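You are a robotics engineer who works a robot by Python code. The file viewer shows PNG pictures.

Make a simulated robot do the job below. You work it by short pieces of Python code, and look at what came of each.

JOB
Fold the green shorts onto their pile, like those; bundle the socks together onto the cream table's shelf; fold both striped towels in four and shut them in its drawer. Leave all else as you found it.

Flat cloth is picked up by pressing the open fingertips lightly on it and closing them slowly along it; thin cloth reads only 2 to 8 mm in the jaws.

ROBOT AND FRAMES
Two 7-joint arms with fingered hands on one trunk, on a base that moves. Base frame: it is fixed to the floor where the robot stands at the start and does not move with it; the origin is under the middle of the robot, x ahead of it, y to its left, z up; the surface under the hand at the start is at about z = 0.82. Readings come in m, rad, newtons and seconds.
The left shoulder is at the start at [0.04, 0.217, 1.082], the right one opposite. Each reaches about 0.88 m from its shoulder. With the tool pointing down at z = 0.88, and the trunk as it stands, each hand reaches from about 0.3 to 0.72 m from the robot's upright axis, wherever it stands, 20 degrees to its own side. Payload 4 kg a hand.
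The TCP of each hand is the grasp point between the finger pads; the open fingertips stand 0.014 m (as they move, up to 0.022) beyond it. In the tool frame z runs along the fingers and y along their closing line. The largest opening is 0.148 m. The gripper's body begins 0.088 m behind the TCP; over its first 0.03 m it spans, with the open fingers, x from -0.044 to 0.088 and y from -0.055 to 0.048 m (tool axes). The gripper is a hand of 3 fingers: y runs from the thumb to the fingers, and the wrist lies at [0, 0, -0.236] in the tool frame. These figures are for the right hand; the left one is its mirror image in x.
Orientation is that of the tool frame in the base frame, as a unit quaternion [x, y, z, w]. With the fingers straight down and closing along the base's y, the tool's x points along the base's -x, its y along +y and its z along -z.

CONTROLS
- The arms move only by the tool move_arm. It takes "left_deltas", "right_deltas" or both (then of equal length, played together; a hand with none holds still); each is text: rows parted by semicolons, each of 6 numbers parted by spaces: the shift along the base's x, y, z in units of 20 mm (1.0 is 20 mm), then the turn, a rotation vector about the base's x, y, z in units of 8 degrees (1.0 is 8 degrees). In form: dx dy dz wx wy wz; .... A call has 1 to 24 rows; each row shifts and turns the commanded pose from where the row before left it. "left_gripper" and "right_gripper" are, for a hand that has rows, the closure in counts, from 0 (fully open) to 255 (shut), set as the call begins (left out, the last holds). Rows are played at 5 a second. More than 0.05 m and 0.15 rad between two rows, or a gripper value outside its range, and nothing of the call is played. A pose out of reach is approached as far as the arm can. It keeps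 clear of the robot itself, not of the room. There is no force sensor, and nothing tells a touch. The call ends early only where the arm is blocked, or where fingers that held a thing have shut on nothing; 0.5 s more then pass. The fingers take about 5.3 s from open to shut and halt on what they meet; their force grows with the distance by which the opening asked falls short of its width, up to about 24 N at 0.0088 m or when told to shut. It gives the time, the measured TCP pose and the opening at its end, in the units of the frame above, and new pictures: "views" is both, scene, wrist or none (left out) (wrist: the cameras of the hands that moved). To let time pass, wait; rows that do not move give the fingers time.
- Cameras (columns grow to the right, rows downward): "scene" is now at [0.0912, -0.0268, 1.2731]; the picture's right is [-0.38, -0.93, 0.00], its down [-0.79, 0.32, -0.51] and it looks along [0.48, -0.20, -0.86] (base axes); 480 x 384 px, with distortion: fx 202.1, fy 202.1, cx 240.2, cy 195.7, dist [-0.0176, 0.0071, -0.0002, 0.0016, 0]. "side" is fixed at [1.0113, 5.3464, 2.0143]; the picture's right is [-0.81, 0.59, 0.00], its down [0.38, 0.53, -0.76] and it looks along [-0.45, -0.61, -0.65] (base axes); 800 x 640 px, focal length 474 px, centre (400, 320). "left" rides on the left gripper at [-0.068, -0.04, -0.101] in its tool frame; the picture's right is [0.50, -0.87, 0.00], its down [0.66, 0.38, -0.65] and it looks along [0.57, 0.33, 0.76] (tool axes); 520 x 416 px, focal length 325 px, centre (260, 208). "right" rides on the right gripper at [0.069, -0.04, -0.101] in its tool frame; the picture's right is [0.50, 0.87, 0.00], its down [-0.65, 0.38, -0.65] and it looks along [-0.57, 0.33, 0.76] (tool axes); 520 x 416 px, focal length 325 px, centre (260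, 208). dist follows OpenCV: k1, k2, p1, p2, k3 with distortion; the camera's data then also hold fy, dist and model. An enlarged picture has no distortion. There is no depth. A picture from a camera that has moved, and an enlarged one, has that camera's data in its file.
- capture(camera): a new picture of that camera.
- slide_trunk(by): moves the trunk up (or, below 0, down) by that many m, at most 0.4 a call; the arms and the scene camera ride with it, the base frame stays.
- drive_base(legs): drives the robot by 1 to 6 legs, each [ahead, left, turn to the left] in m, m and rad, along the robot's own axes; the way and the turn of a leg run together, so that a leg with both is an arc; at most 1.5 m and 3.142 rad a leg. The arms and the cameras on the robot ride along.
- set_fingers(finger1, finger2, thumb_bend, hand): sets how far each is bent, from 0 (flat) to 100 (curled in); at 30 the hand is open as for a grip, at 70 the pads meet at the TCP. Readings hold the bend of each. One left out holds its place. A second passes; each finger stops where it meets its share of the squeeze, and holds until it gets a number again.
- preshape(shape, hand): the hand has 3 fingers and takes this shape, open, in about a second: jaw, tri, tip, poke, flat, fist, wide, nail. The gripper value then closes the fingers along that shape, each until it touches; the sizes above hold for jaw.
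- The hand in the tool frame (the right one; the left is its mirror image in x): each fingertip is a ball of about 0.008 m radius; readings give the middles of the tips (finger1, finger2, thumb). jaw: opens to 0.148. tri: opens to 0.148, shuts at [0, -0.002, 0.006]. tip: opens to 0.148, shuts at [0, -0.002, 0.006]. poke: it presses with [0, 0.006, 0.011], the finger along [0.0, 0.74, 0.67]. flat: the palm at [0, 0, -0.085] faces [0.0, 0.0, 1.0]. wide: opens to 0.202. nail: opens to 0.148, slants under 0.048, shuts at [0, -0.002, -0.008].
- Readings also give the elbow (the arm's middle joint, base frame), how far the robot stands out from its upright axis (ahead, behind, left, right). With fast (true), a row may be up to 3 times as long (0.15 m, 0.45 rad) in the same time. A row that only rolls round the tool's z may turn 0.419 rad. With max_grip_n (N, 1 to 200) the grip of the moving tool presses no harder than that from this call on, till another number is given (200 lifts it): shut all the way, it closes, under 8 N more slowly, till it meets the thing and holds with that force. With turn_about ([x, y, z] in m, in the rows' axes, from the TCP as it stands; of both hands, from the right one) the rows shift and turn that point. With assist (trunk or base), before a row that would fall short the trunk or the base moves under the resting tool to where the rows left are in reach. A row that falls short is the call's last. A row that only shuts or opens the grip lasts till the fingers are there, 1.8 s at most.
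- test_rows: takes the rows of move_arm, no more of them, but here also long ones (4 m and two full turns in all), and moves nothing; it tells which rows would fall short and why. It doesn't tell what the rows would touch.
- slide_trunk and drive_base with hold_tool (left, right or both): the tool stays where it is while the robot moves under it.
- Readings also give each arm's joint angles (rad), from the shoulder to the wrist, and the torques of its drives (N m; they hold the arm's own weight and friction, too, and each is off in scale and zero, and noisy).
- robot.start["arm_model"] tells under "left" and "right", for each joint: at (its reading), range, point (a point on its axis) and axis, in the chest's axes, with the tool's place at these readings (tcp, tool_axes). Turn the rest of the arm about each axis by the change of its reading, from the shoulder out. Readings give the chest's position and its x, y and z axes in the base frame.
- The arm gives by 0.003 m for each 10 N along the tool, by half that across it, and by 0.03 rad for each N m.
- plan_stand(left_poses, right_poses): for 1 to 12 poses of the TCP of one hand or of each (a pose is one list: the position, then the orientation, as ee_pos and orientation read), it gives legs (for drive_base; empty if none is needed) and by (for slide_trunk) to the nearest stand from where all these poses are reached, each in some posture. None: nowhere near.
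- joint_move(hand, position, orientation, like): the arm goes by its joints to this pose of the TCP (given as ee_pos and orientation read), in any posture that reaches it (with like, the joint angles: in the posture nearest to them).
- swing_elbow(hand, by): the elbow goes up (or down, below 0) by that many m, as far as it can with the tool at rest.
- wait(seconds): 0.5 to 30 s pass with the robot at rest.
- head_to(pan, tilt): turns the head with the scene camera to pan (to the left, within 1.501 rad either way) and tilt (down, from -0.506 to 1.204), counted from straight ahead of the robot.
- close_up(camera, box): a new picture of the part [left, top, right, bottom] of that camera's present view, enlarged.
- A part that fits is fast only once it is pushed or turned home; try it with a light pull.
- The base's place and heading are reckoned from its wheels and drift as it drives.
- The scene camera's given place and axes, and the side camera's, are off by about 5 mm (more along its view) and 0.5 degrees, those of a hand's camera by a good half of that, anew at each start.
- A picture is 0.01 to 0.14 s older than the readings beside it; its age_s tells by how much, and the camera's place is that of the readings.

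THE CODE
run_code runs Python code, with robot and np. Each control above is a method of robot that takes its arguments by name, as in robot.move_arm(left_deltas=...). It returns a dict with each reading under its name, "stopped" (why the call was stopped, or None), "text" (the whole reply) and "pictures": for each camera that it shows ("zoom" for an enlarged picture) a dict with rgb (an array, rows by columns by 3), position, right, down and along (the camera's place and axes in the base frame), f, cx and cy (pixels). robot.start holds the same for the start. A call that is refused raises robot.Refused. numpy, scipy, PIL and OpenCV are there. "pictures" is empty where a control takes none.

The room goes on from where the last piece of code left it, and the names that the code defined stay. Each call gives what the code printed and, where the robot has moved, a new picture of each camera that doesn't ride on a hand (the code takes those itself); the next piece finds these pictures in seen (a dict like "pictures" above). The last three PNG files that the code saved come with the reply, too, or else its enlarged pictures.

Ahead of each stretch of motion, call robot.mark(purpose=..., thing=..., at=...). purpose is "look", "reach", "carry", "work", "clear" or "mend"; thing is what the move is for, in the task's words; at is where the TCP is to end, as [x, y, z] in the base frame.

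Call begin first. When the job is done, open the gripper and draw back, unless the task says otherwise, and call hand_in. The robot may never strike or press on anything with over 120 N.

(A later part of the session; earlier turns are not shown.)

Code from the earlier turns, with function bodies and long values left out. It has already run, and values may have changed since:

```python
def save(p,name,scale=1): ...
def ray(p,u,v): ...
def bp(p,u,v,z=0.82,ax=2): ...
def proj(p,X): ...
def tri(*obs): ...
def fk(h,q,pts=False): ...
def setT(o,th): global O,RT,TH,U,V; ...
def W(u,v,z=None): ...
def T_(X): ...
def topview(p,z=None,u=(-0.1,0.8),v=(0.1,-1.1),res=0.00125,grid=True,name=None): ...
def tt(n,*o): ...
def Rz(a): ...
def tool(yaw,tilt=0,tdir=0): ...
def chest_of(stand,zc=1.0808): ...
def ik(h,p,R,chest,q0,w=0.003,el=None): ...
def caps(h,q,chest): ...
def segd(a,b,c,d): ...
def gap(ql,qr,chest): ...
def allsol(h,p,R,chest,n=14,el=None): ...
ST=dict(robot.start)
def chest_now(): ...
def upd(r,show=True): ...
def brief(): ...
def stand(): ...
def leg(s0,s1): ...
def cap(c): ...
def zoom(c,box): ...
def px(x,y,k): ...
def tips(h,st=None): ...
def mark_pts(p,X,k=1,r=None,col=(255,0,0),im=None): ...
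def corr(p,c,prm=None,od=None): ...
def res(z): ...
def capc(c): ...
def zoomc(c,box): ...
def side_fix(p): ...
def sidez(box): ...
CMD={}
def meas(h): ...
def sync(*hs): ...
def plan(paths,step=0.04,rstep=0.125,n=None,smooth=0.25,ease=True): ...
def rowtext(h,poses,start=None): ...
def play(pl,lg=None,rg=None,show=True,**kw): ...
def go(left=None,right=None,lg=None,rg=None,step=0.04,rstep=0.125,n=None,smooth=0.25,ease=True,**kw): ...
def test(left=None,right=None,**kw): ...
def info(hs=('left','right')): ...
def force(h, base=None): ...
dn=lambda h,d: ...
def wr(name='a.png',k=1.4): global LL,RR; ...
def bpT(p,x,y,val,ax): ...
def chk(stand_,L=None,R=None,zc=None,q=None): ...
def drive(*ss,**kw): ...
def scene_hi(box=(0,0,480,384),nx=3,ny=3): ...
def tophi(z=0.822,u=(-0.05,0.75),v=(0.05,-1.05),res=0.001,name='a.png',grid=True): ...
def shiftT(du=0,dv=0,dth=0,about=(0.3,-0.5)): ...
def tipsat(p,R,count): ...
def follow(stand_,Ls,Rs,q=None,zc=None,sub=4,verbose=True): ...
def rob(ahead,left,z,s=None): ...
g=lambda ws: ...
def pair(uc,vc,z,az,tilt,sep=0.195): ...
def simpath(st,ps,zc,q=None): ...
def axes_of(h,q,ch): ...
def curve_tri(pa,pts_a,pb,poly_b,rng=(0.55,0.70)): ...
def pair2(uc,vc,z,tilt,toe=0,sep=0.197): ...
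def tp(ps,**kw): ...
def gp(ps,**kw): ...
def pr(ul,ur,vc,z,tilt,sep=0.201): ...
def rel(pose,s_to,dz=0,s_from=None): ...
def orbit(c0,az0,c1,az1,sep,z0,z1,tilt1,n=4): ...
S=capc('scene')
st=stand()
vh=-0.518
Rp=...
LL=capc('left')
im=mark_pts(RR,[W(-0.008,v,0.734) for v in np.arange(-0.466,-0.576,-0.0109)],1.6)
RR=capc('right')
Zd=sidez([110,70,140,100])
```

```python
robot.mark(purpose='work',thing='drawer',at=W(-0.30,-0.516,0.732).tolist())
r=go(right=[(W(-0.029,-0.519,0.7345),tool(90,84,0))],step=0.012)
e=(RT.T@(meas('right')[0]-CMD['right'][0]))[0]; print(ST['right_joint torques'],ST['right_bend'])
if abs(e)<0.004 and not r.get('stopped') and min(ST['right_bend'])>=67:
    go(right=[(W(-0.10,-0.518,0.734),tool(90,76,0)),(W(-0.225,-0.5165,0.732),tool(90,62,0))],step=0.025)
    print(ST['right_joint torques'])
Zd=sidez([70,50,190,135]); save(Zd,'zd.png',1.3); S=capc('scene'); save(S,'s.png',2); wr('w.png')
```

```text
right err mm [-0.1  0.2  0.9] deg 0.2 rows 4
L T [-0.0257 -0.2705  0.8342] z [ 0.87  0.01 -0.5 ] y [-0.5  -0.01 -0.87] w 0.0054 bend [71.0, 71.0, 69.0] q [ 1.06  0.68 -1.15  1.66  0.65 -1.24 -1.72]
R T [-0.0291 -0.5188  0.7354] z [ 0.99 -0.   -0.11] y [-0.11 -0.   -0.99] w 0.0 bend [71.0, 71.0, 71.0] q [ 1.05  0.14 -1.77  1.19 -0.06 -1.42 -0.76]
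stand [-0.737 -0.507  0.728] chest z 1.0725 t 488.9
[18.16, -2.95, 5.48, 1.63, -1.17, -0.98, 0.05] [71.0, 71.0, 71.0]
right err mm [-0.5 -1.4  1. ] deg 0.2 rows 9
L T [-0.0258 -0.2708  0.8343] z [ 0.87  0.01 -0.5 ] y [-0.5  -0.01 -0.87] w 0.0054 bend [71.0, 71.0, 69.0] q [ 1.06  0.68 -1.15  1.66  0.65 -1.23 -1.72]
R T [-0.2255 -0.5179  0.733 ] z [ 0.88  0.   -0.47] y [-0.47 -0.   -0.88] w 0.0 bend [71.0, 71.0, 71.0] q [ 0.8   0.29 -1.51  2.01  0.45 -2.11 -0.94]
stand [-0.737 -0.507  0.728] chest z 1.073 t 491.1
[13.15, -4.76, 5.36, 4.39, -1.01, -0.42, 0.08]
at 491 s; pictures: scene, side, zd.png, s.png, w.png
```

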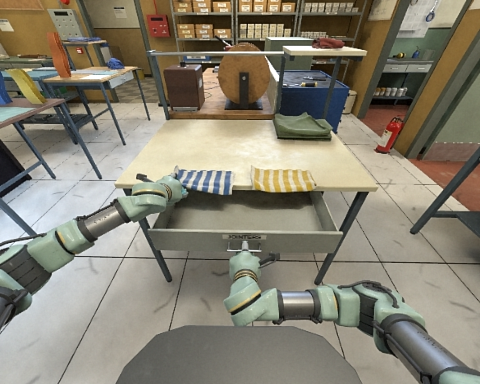

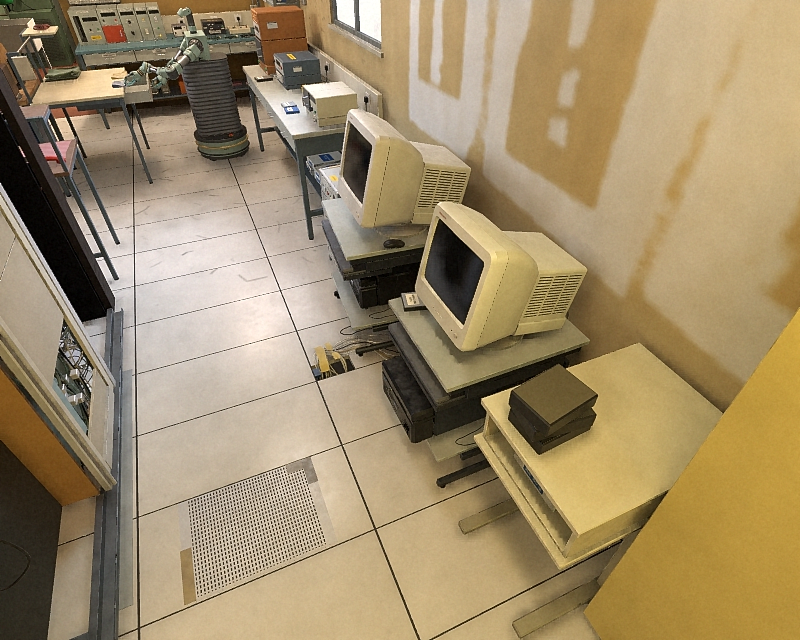

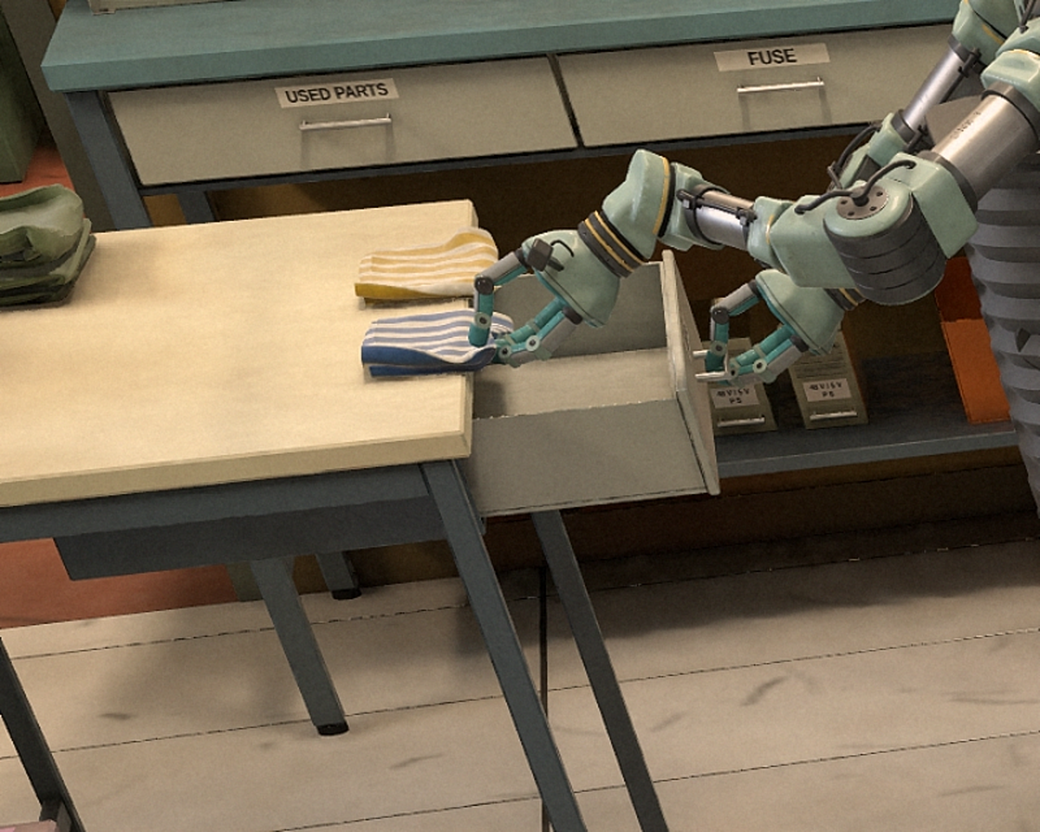

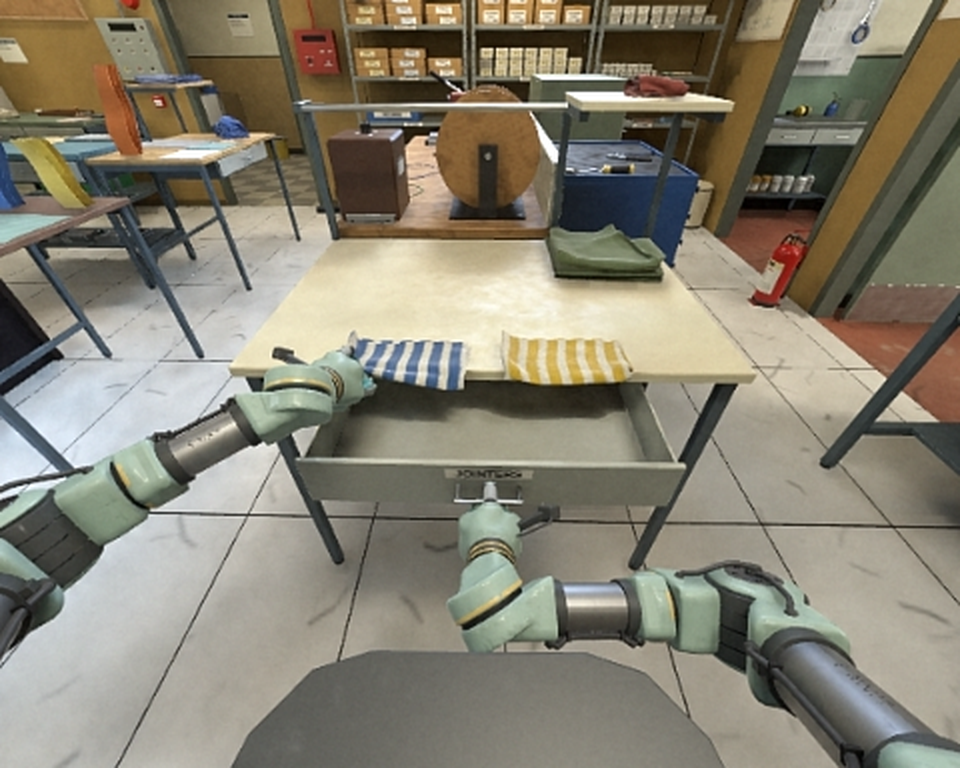

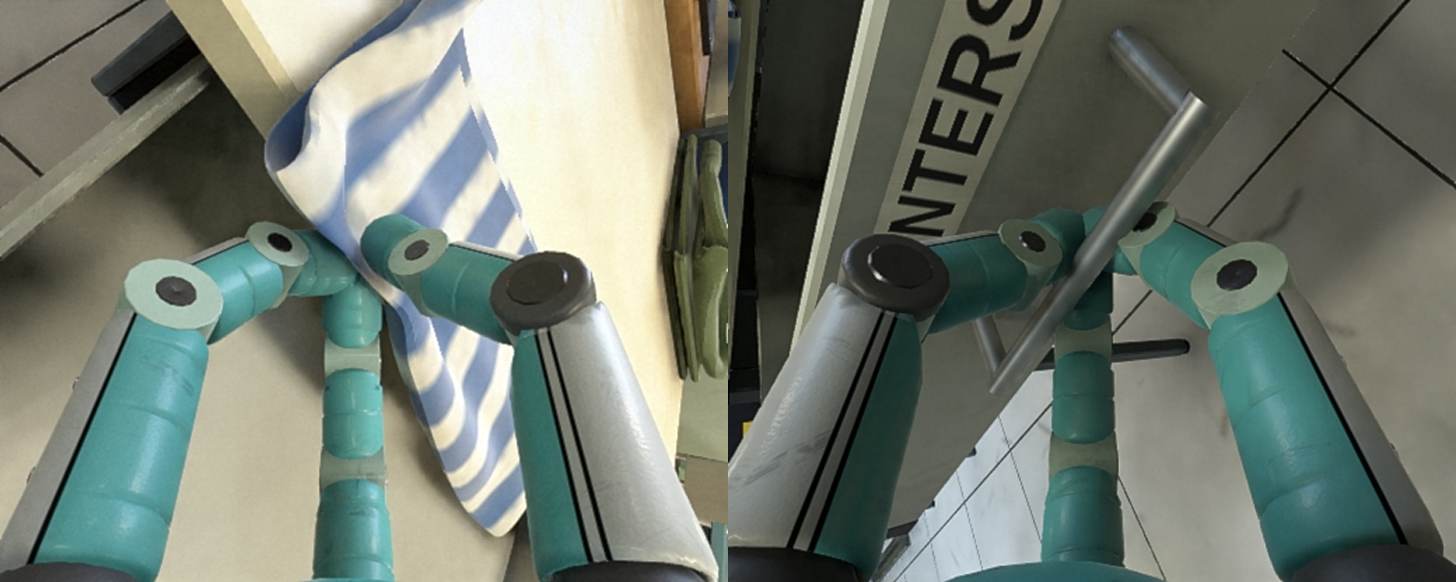

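```python
Zs=zoomc('scene',[140,175,350,265]); save(Zs,'zs.png',3)
for x,y in [(930,110),(968,255),(990,345),(1015,440)]: print('bellows',bpT(Zd,*px(x,y,1.3),stand()[1],1).round(3))
tt('panel TL',(S,*px(297,459,2)),(Zd,*px(685,394,1.3)))
tt('panel TR',(S,*px(685,466,2)),(Zd,*px(672,250,1.3)))
tt('panel BL',(S,*px(311,499,2)),(Zd,*px(718,493,1.3)))
print('floor/right wall line',[bpT(Zd,*px(x,y,1.3),-0.81,1).round(3) for x,y in [(560,357),(665,347)]])
print({k:T_(v).round(3) for k,v in ST.items() if 'elbow' in k})
Zr=sidez([175,25,290,175]); save(Zr,'zr.png',1.2)
```

```text
bellows [-0.519 -0.507  0.966]
bellows [-0.517 -0.507  0.821]
bellows [-0.515 -0.507  0.727]
bellows [-0.513 -0.507  0.626]
panel TL [-0.1971 -0.207   0.7844] [0.0054, 0.0054]
panel TR [-0.2024 -0.8193  0.7899] [0.0035, 0.0035]
panel BL [-0.2    -0.2035  0.6846] [0.003, 0.003]
floor/right wall line [array([-0.052, -0.81 ,  0.69 ]), array([-0.165, -0.81 ,  0.69 ])]
{'left_elbow': array([-0.435, -0.081,  0.937]), 'right_elbow': array([-0.436, -0.798,  0.826])}
at 491 s; pictures: zs.png, zr.png
```

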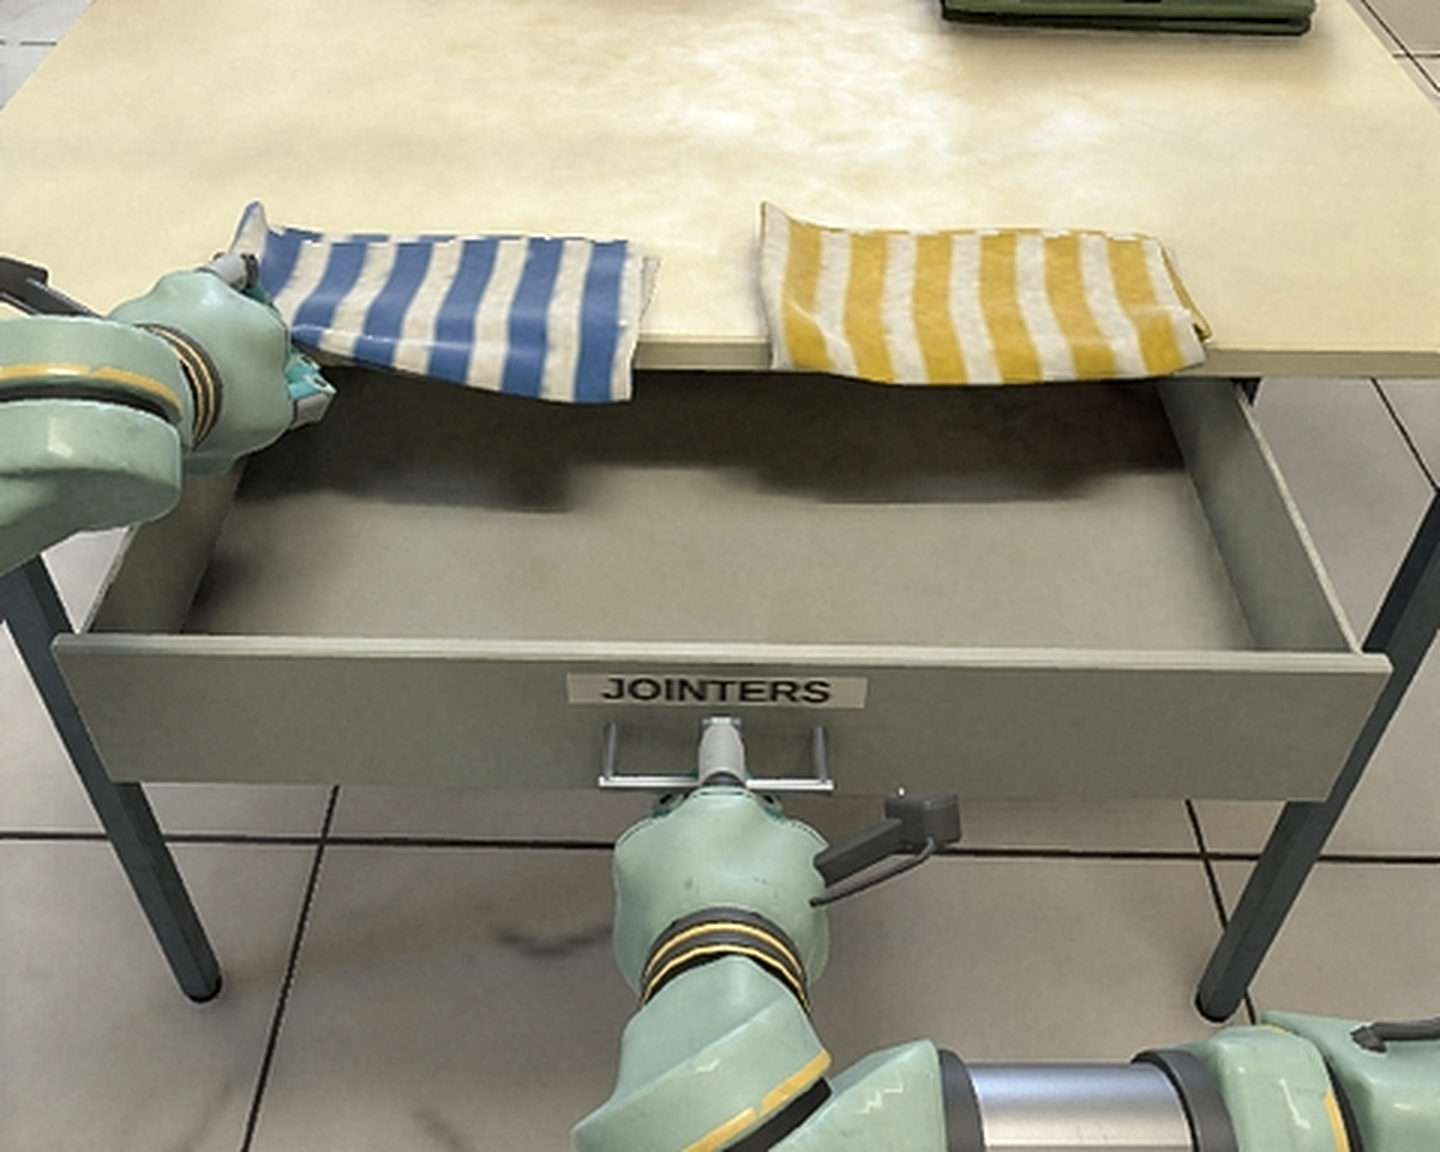

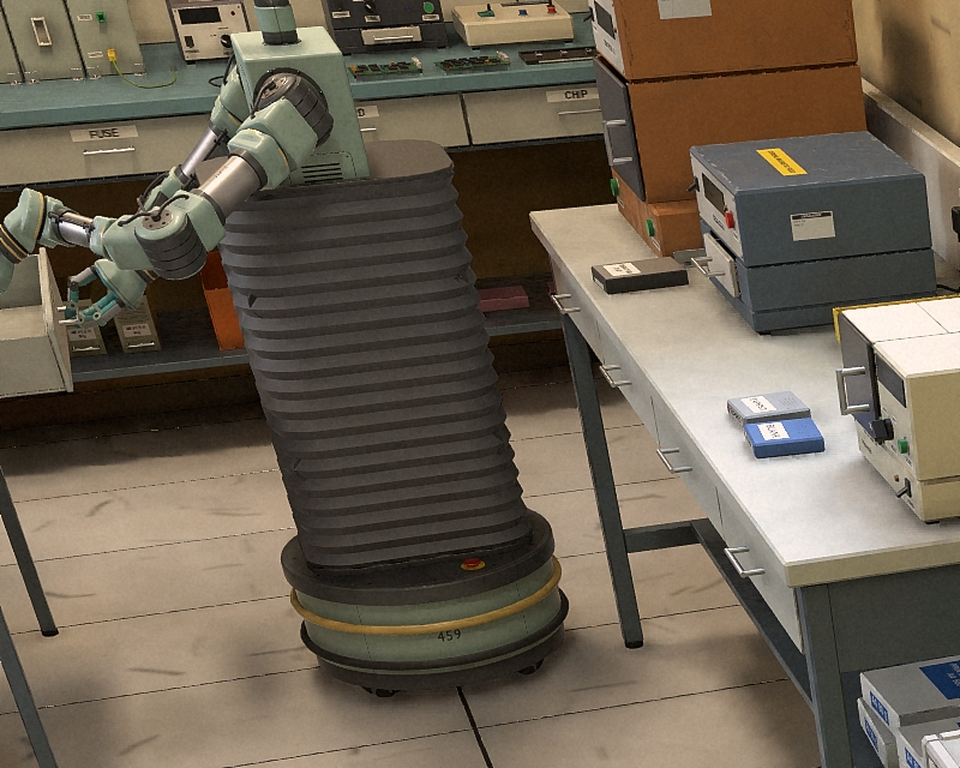

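```python
s=stand(); r=drive((s[0]-0.053,s[1]+0.0006,s[2]),hold_tool='left')
print(ST['right_joint torques'],ST['right_bend'])
Zd=sidez([90,55,180,125]); save(Zd,'zd.png',1.3); Zs=zoomc('scene',[140,165,350,265]); save(Zs,'zs.png',3); wr('w.png')
```

```text
L T [-0.0239 -0.2709  0.8338] z [ 0.86  0.01 -0.5 ] y [-0.5  -0.01 -0.86] w 0.0054 bend [71.0, 71.0, 69.0] q [ 1.13  0.58 -1.18  1.4   0.66 -1.07 -1.86]
R T [-0.2773 -0.5173  0.7328] z [ 0.88  0.   -0.47] y [-0.47 -0.   -0.88] w 0.0 bend [71.0, 71.0, 71.0] q [ 0.8   0.29 -1.51  2.01  0.45 -2.12 -0.94]
stand [-0.79  -0.507  1.014] chest z 1.073 t 493.3
[13.36, -5.07, 5.47, 4.6, -1.04, -0.34, 0.08] [71.0, 71.0, 71.0]
at 494 s; pictures: scene, side, zd.png, zs.png, w.png
```

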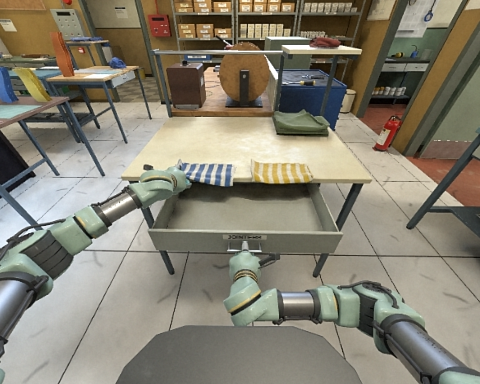

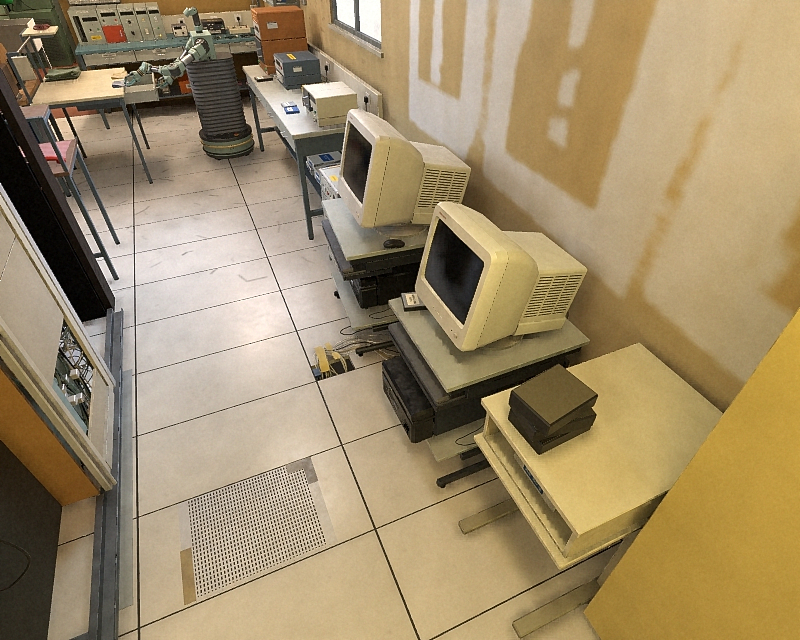

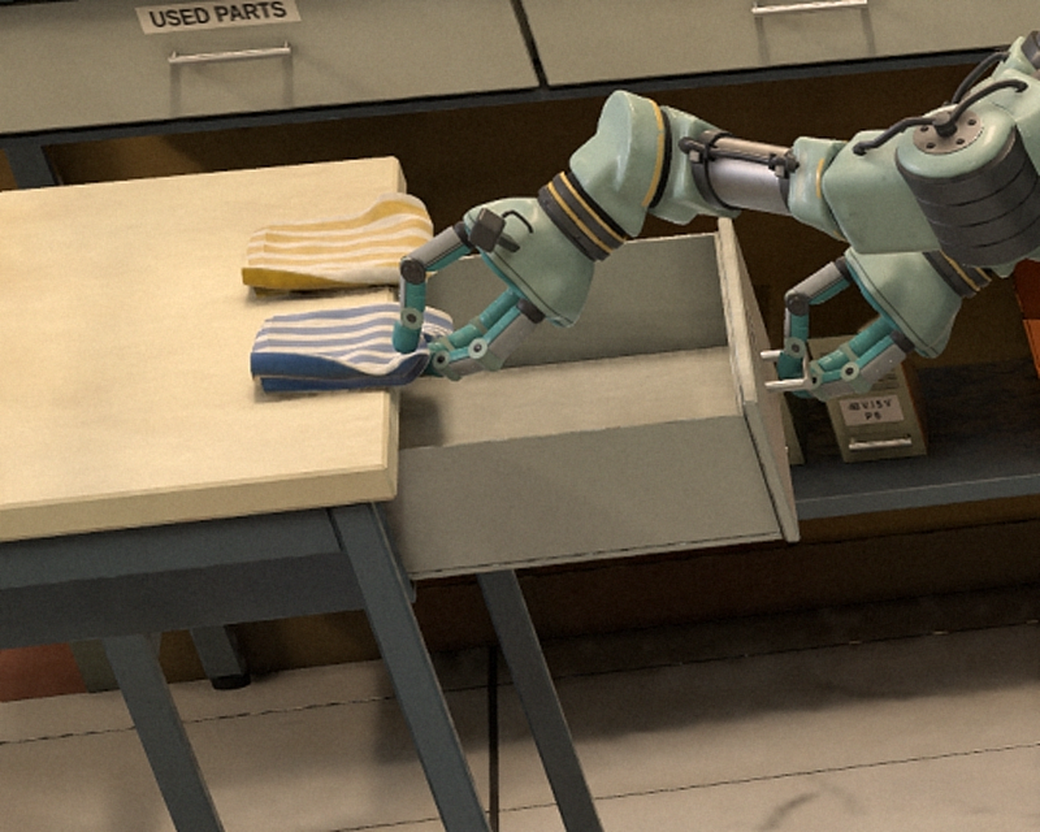

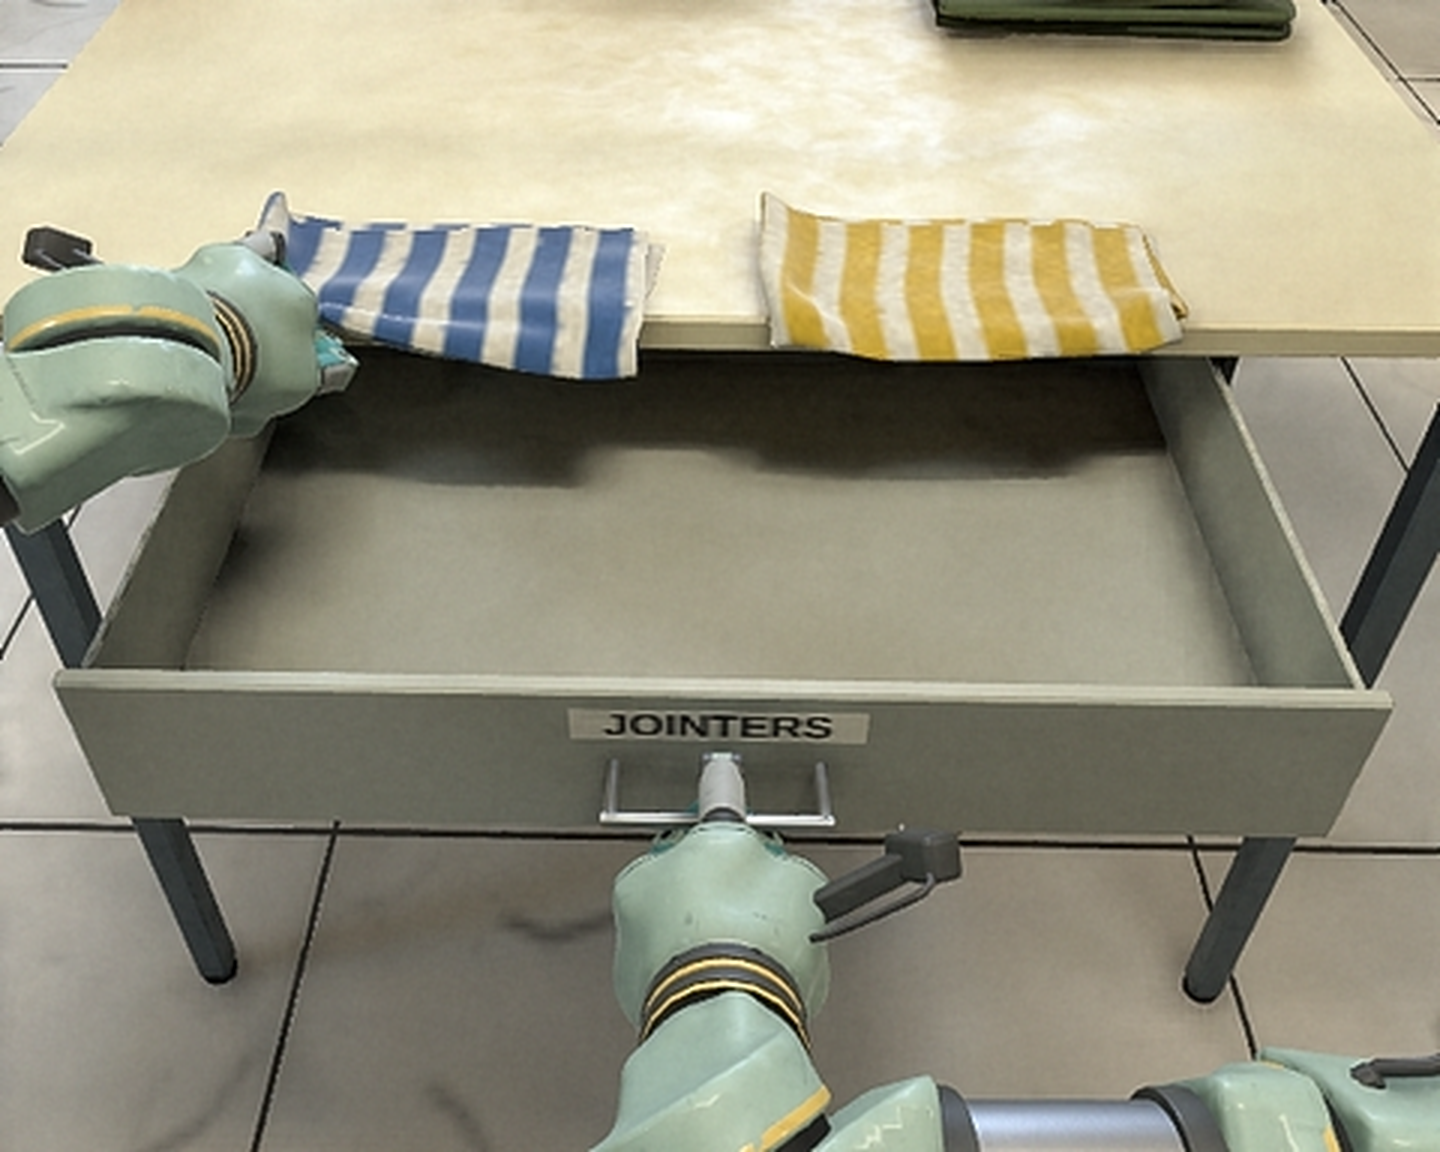

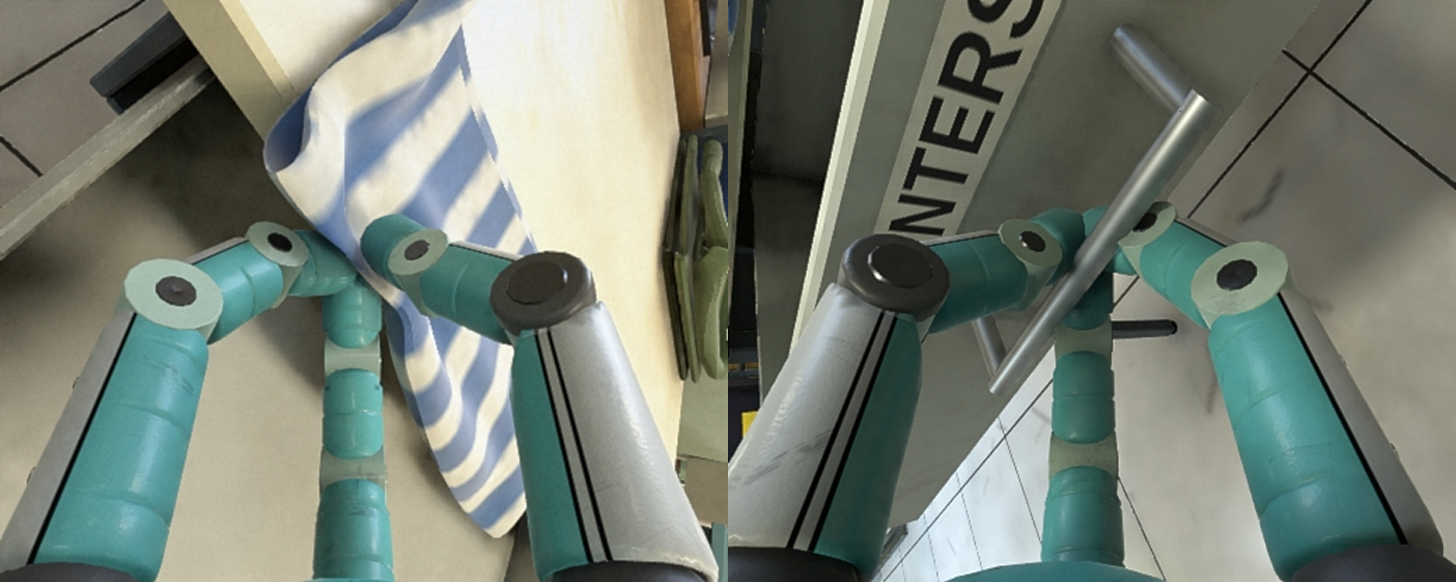

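```python
tt('blue near-right corner',(Zs,*px(636,377,3)),(LL,*px(497,537,1.4)))
tt('blue near-right corner (side)',(Zs,*px(636,377,3)),(Zd,*px(451,325,1.3)))
for n,(x,y) in dict(wallL=(92,668),wallR=(1357,688),wallR2=(1210,358)).items(): print(n,bpT(Zs,*px(x,y,3),0.782,2).round(3))
for n,(x,y) in dict(floorL=(180,668),floorL2=(270,440),floorR=(1258,686),floorR2=(1140,365)).items(): print(n,[bpT(Zs,*px(x,y,3),z,2).round(3) for z in (0.685,0.695)])
tt('panel inner TL',(Zs,*px(60,670,3)),(Zd,*px(745,398,1.3))); tt('panel inner TR',(Zs,*px(1386,690,3)),(Zd,*px(717,218,1.3)))
print('table edge',[bpT(Zs,*px(x,y,3),0.82,2).round(4) for x,y in [(700,323),(1300,331)]])
for n,(x,y) in dict(yL=(775,347),yL2=(860,358),yM=(980,360),yR2=(1110,355),yR=(1182,341)).items(): print(n,bpT(Zs,*px(x,y,3),0.818,2).round(3))
```

```text
blue near-right corner [-0.0348 -0.4673  0.8087] [0.0027, 0.0027]
blue near-right corner (side) [-0.0387 -0.4666  0.8054] [0.0024, 0.0024]
wallL [-0.236 -0.218  0.782]
wallR [-0.237 -0.813  0.782]
wallR2 [ 0.021 -0.814  0.782]
floorL [array([-0.153, -0.211,  0.685]), array([-0.161, -0.216,  0.695])]
floorL2 [array([ 0.048, -0.211,  0.685]), array([ 0.036, -0.216,  0.695])]
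floorR [array([-0.155, -0.817,  0.685]), array([-0.163, -0.812,  0.695])]
floorR2 [array([ 0.144, -0.82 ,  0.685]), array([ 0.13 , -0.815,  0.695])]
panel inner TL [-0.2479 -0.2086  0.7901] [0.0027, 0.0027]
panel inner TR [-0.2459 -0.8212  0.7886] [0.0016, 0.0016]
table edge [array([-0.0014, -0.5028,  0.82  ]), array([-0.0032, -0.8503,  0.82  ])]
yL [-0.022 -0.546  0.818]
yL2 [-0.031 -0.594  0.818]
yM [-0.032 -0.662  0.818]
yR2 [-0.026 -0.736  0.818]
yR [-0.012 -0.781  0.818]
at 494 s; pictures: none, as the robot has not moved
```

```python
Rp=[(W(-0.302,-0.517,0.739),tool(90,54,0)),(W(-0.308,-0.51,0.80),tool(90,48,0)),(W(-0.25,-0.485,0.86),tool(90,50,0)),(W(-0.14,-0.45,0.835),tool(90,60,0)),(W(-0.07,-0.44,0.798),tool(90,68,0))]
r=test(right=Rp,smooth=0.15)
if 'every row is in reach' in r['text']:
    robot.mark(purpose='clear',thing='drawer',at=W(-0.308,-0.51,0.80).tolist())
    go(right=[(None,None)],rg=212,show=False,max_grip_n=16); info(('right',))
    robot.mark(purpose='reach',thing='blue striped towel',at=W(-0.026,-0.44,0.82).tolist())
    go(right=Rp,smooth=0.15,step=0.035)
    upd(robot.set_fingers(finger1=66,finger2=66,thumb_bend=46,hand='right'),show=False)
    Zd=sidez([100,60,165,115]); save(Zd,'zd.png',1.3); wr('w.png')
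```

```text
11 rows: every row is in reach
right fingertips at the last pose, as now bent (base frame): [[0.219, -0.039, 0.793], [0.22, -0.03, 0.793], [0.223, -0.035, 0.802]]
right err mm [-0.2  0.5  0.4] deg 0.2 rows 1
right tips [[-0.278, -0.5386, 0.7193], [-0.2787, -0.4948, 0.7192], [-0.2613, -0.516, 0.7525]] tq [13.37, -2.22, 4.87, 2.77, -1.02, -0.49, 0.04] loc [[0.0218, 0.0125, 0.006], [-0.022, 0.0129, 0.0056], [-0.0008, -0.0246, 0.0053]]
right err mm [0.6 0.1 0.4] deg 0.3 rows 12
L T [-0.0243 -0.2706  0.8343] z [ 0.86  0.01 -0.5 ] y [-0.5  -0.01 -0.87] w 0.0054 bend [71.0, 71.0, 69.0] q [ 1.13  0.58 -1.18  1.4   0.66 -1.07 -1.85]
R T [-0.0694 -0.4399  0.7984] z [ 0.93 -0.   -0.38] y [-0.38 -0.01 -0.93] w 0.035 bend [60.0, 61.0, 60.0] q [ 1.13 -0.01 -1.45  1.2   0.34 -1.43 -1.25]
stand [-0.79  -0.507  1.014] chest z 1.0725 t 498.0
at 499 s; pictures: scene, side, zd.png, w.png
```

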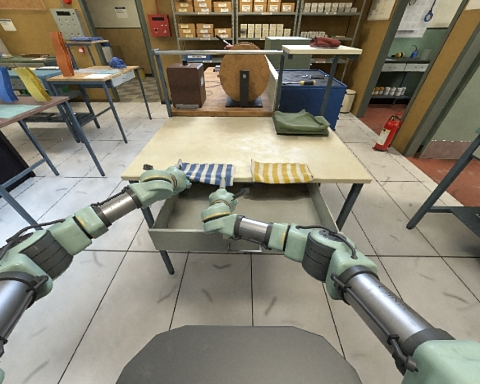

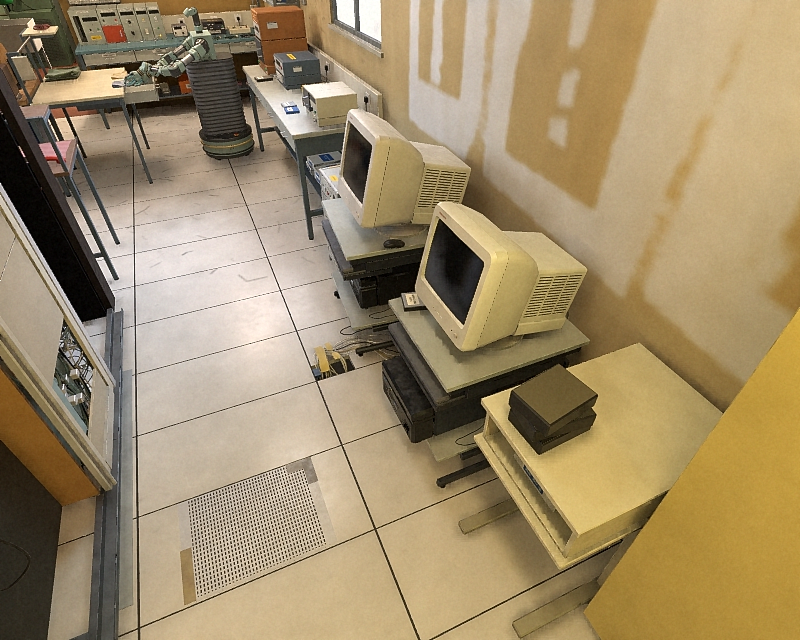

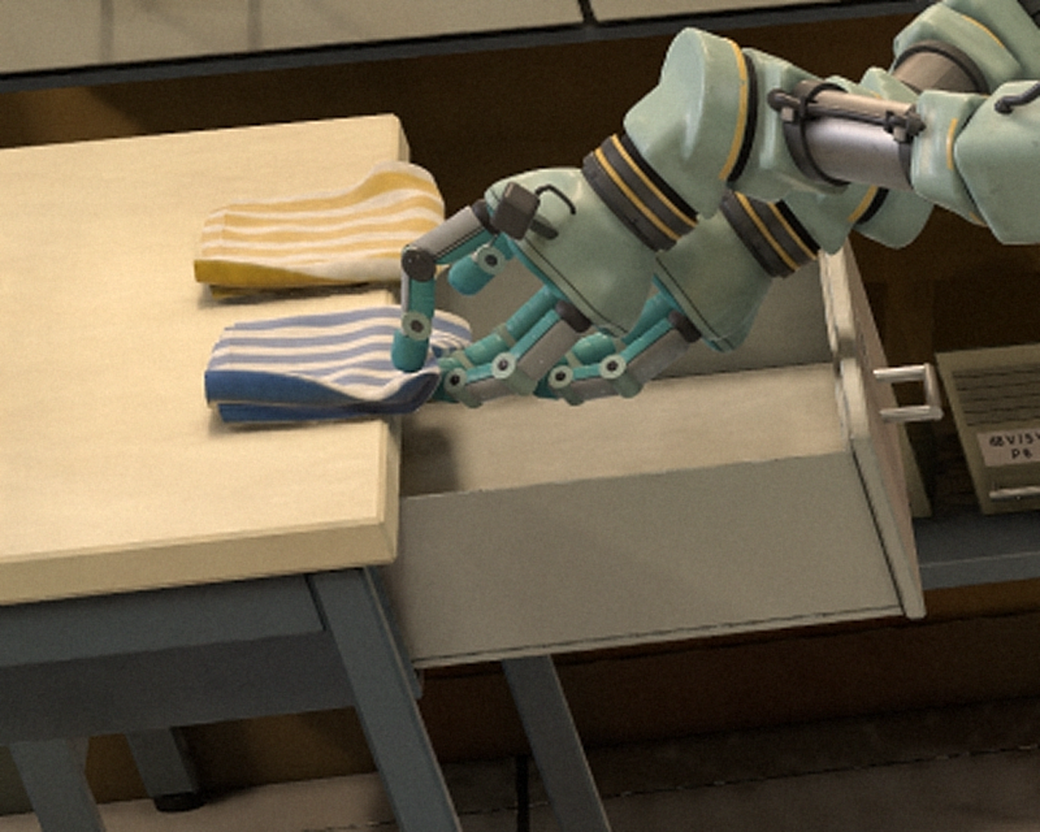

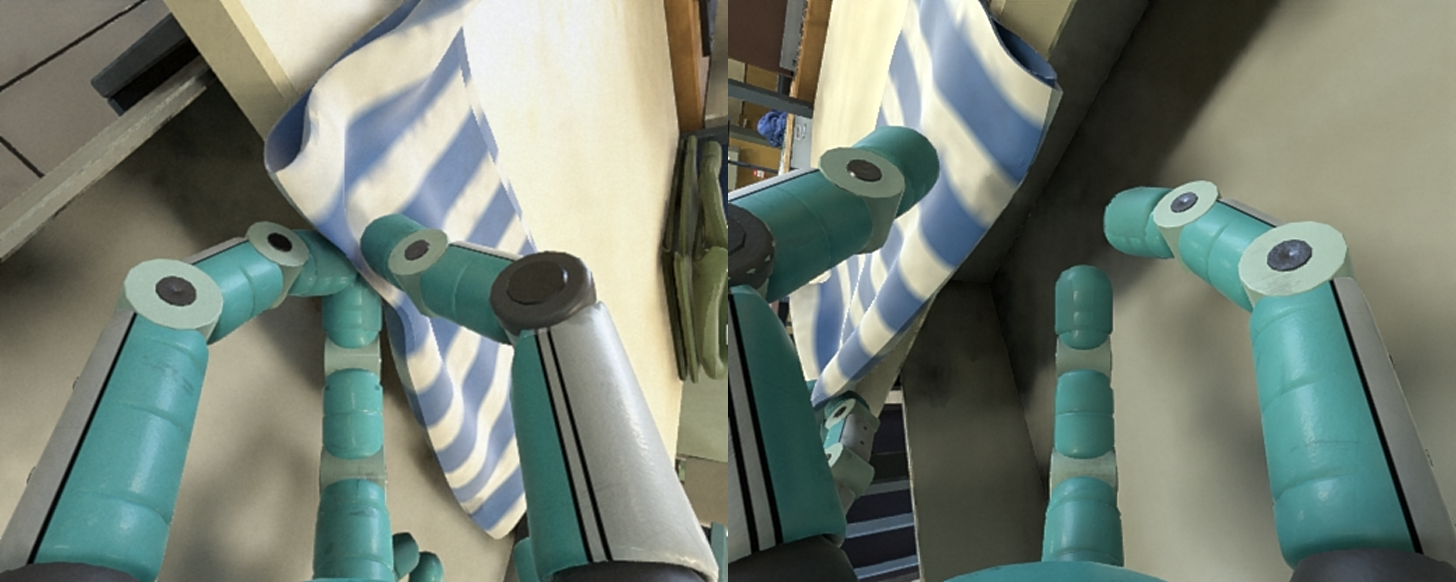

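```python
go(right=[(W(-0.025,-0.436,0.799),tool(90,68,0)),(W(-0.023,-0.436,0.826),tool(90,64,0))],smooth=0.15,step=0.018,show=False)
wr('w0.png')
upd(robot.set_fingers(finger1=68,finger2=68,thumb_bend=72,hand='right'),show=False)
go(right=[(None,None)],rg=255)
info(('right',)); wr('w.png'); Zd=sidez([100,60,150,105]); save(Zd,'zd.png',1.2)
```

```text
right err mm [ 0.6  0.7 -0.2] deg 0.2 rows 5
right err mm [0.6 0.9 0.2] deg 0.2 rows 1
L T [-0.0242 -0.2703  0.8342] z [ 0.86  0.01 -0.5 ] y [-0.5  -0.01 -0.87] w 0.0054 bend [71.0, 71.0, 69.0] q [ 1.13  0.58 -1.18  1.4   0.66 -1.07 -1.85]
R T [-0.0224 -0.4351  0.8262] z [ 0.9  -0.   -0.44] y [-0.44 -0.   -0.9 ] w 0.0 bend [70.0, 70.0, 69.0] q [ 1.24 -0.09 -1.43  0.94  0.46 -1.25 -1.42]
stand [-0.79  -0.507  1.014] chest z 1.0725 t 503.2
right tips [[-0.0177, -0.4406, 0.819], [-0.0179, -0.4301, 0.8191], [-0.0107, -0.4348, 0.8335]] tq [21.13, -3.31, 4.89, 1.02, -0.76, -0.25, 0.1] loc [[0.0055, 0.0044, 0.0074], [-0.005, 0.0044, 0.0071], [-0.0002, -0.0117, 0.0074]]
at 503 s; pictures: scene, side, w0.png, w.png, zd.png
```

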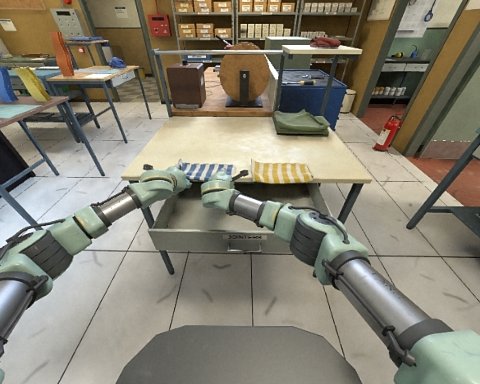

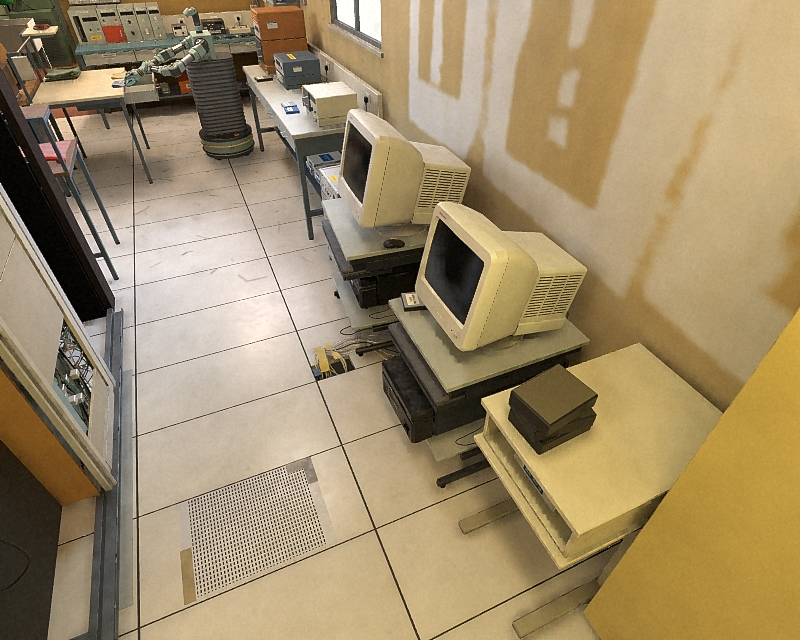

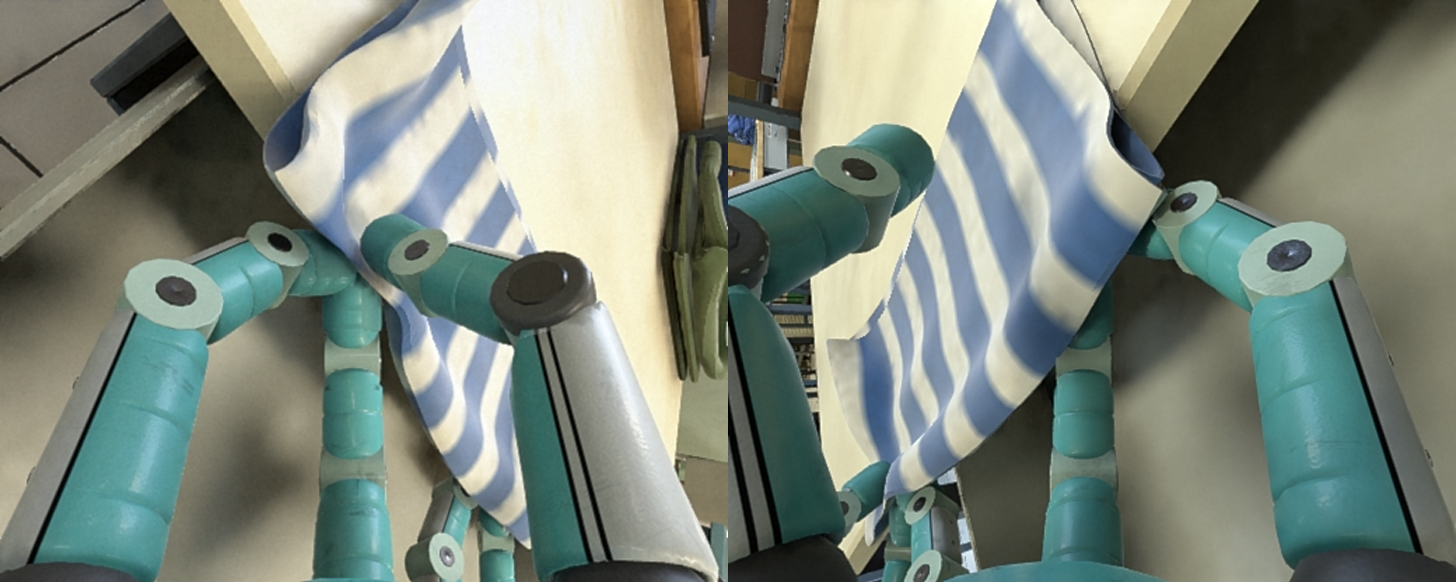

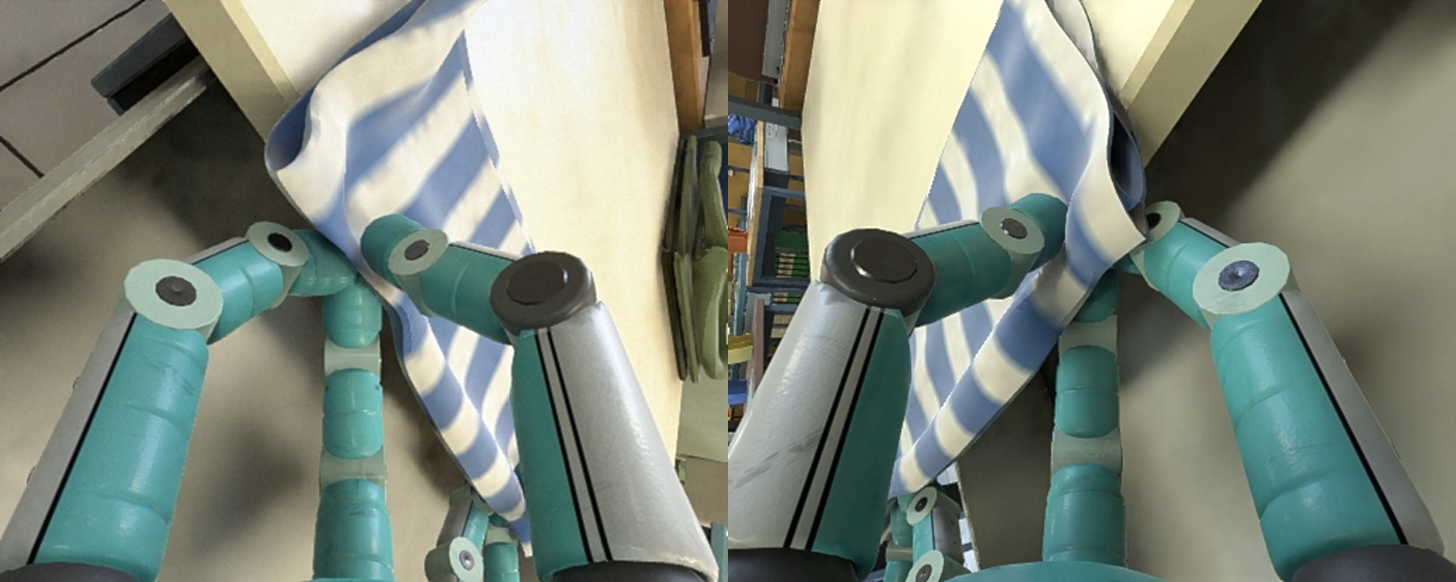

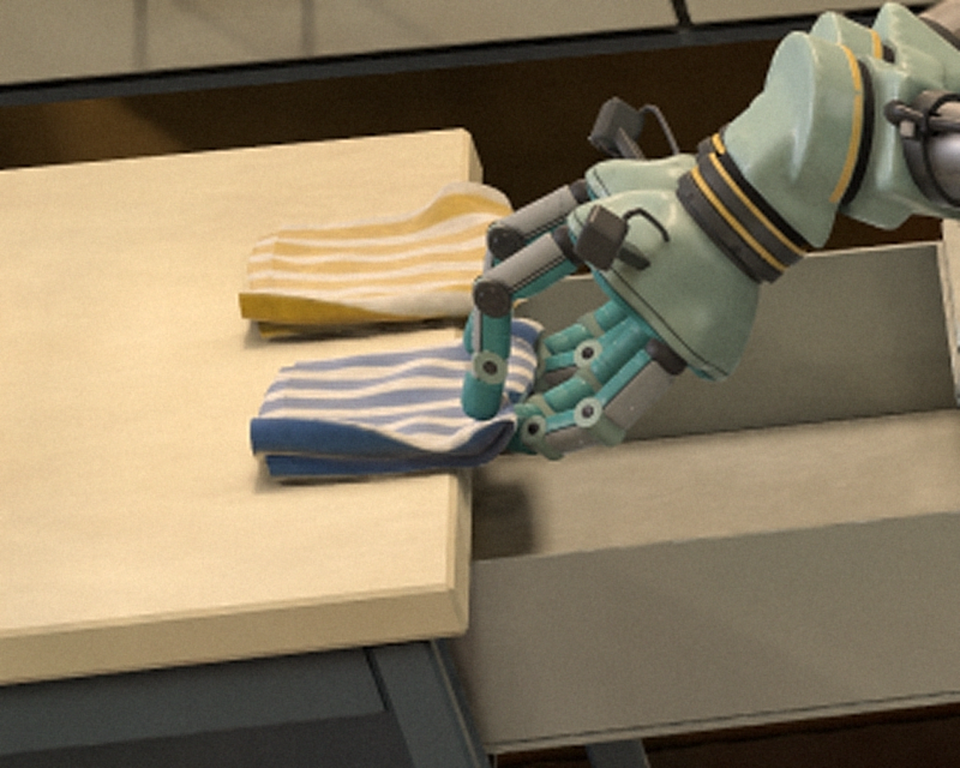

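```python
sp=0.165
ps=[pair(-0.06,-0.365,0.802,0,55,sp),pair(-0.095,-0.376,0.768,0,48,sp),pair(-0.12,-0.377,0.745,0,38,sp),pair(-0.126,-0.377,0.722,0,29,sp)]
r=tp(ps)
if 'every row is in reach' in r['text']:
    robot.mark(purpose='carry',thing='blue striped towel',at=W(-0.126,-0.2945,0.716).tolist())
    gp(ps,step=0.016)
    Zd=sidez([105,62,160,112]); save(Zd,'zd.png',1.2); wr('w.png'); Zs=zoomc('scene',[140,165,300,265]); save(Zs,'zs.png',2.5)
```

```text
7 rows: every row is in reach
left fingertips at the last pose, as now bent (base frame): [[0.191, 0.126, 0.718], [0.189, 0.116, 0.717], [0.205, 0.118, 0.723]]
right fingertips at the last pose, as now bent (base frame): [[0.155, -0.046, 0.713], [0.158, -0.035, 0.714], [0.171, -0.043, 0.722]]
left err mm [-0.4  0.2  0.1] deg 0.2 rows 11
right err mm [0.1 0.5 0. ] deg 0.2 rows 11
L T [-0.1264 -0.2943  0.7221] z [ 0.49  0.   -0.87] y [-0.87 -0.   -0.49] w 0.0054 bend [71.0, 71.0, 69.0] q [ 1.12  0.56 -1.25  1.44  1.22 -1.46 -1.86]
R T [-0.1259 -0.459   0.722 ] z [ 0.49  0.   -0.87] y [-0.87 -0.   -0.49] w 0.0 bend [69.0, 70.0, 69.0] q [ 1.16 -0.02 -1.3   1.07  1.11 -1.61 -1.59]
stand [-0.79  -0.507  1.014] chest z 1.0732 t 505.9
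at 506 s; pictures: scene, side, zd.png, w.png, zs.png
```

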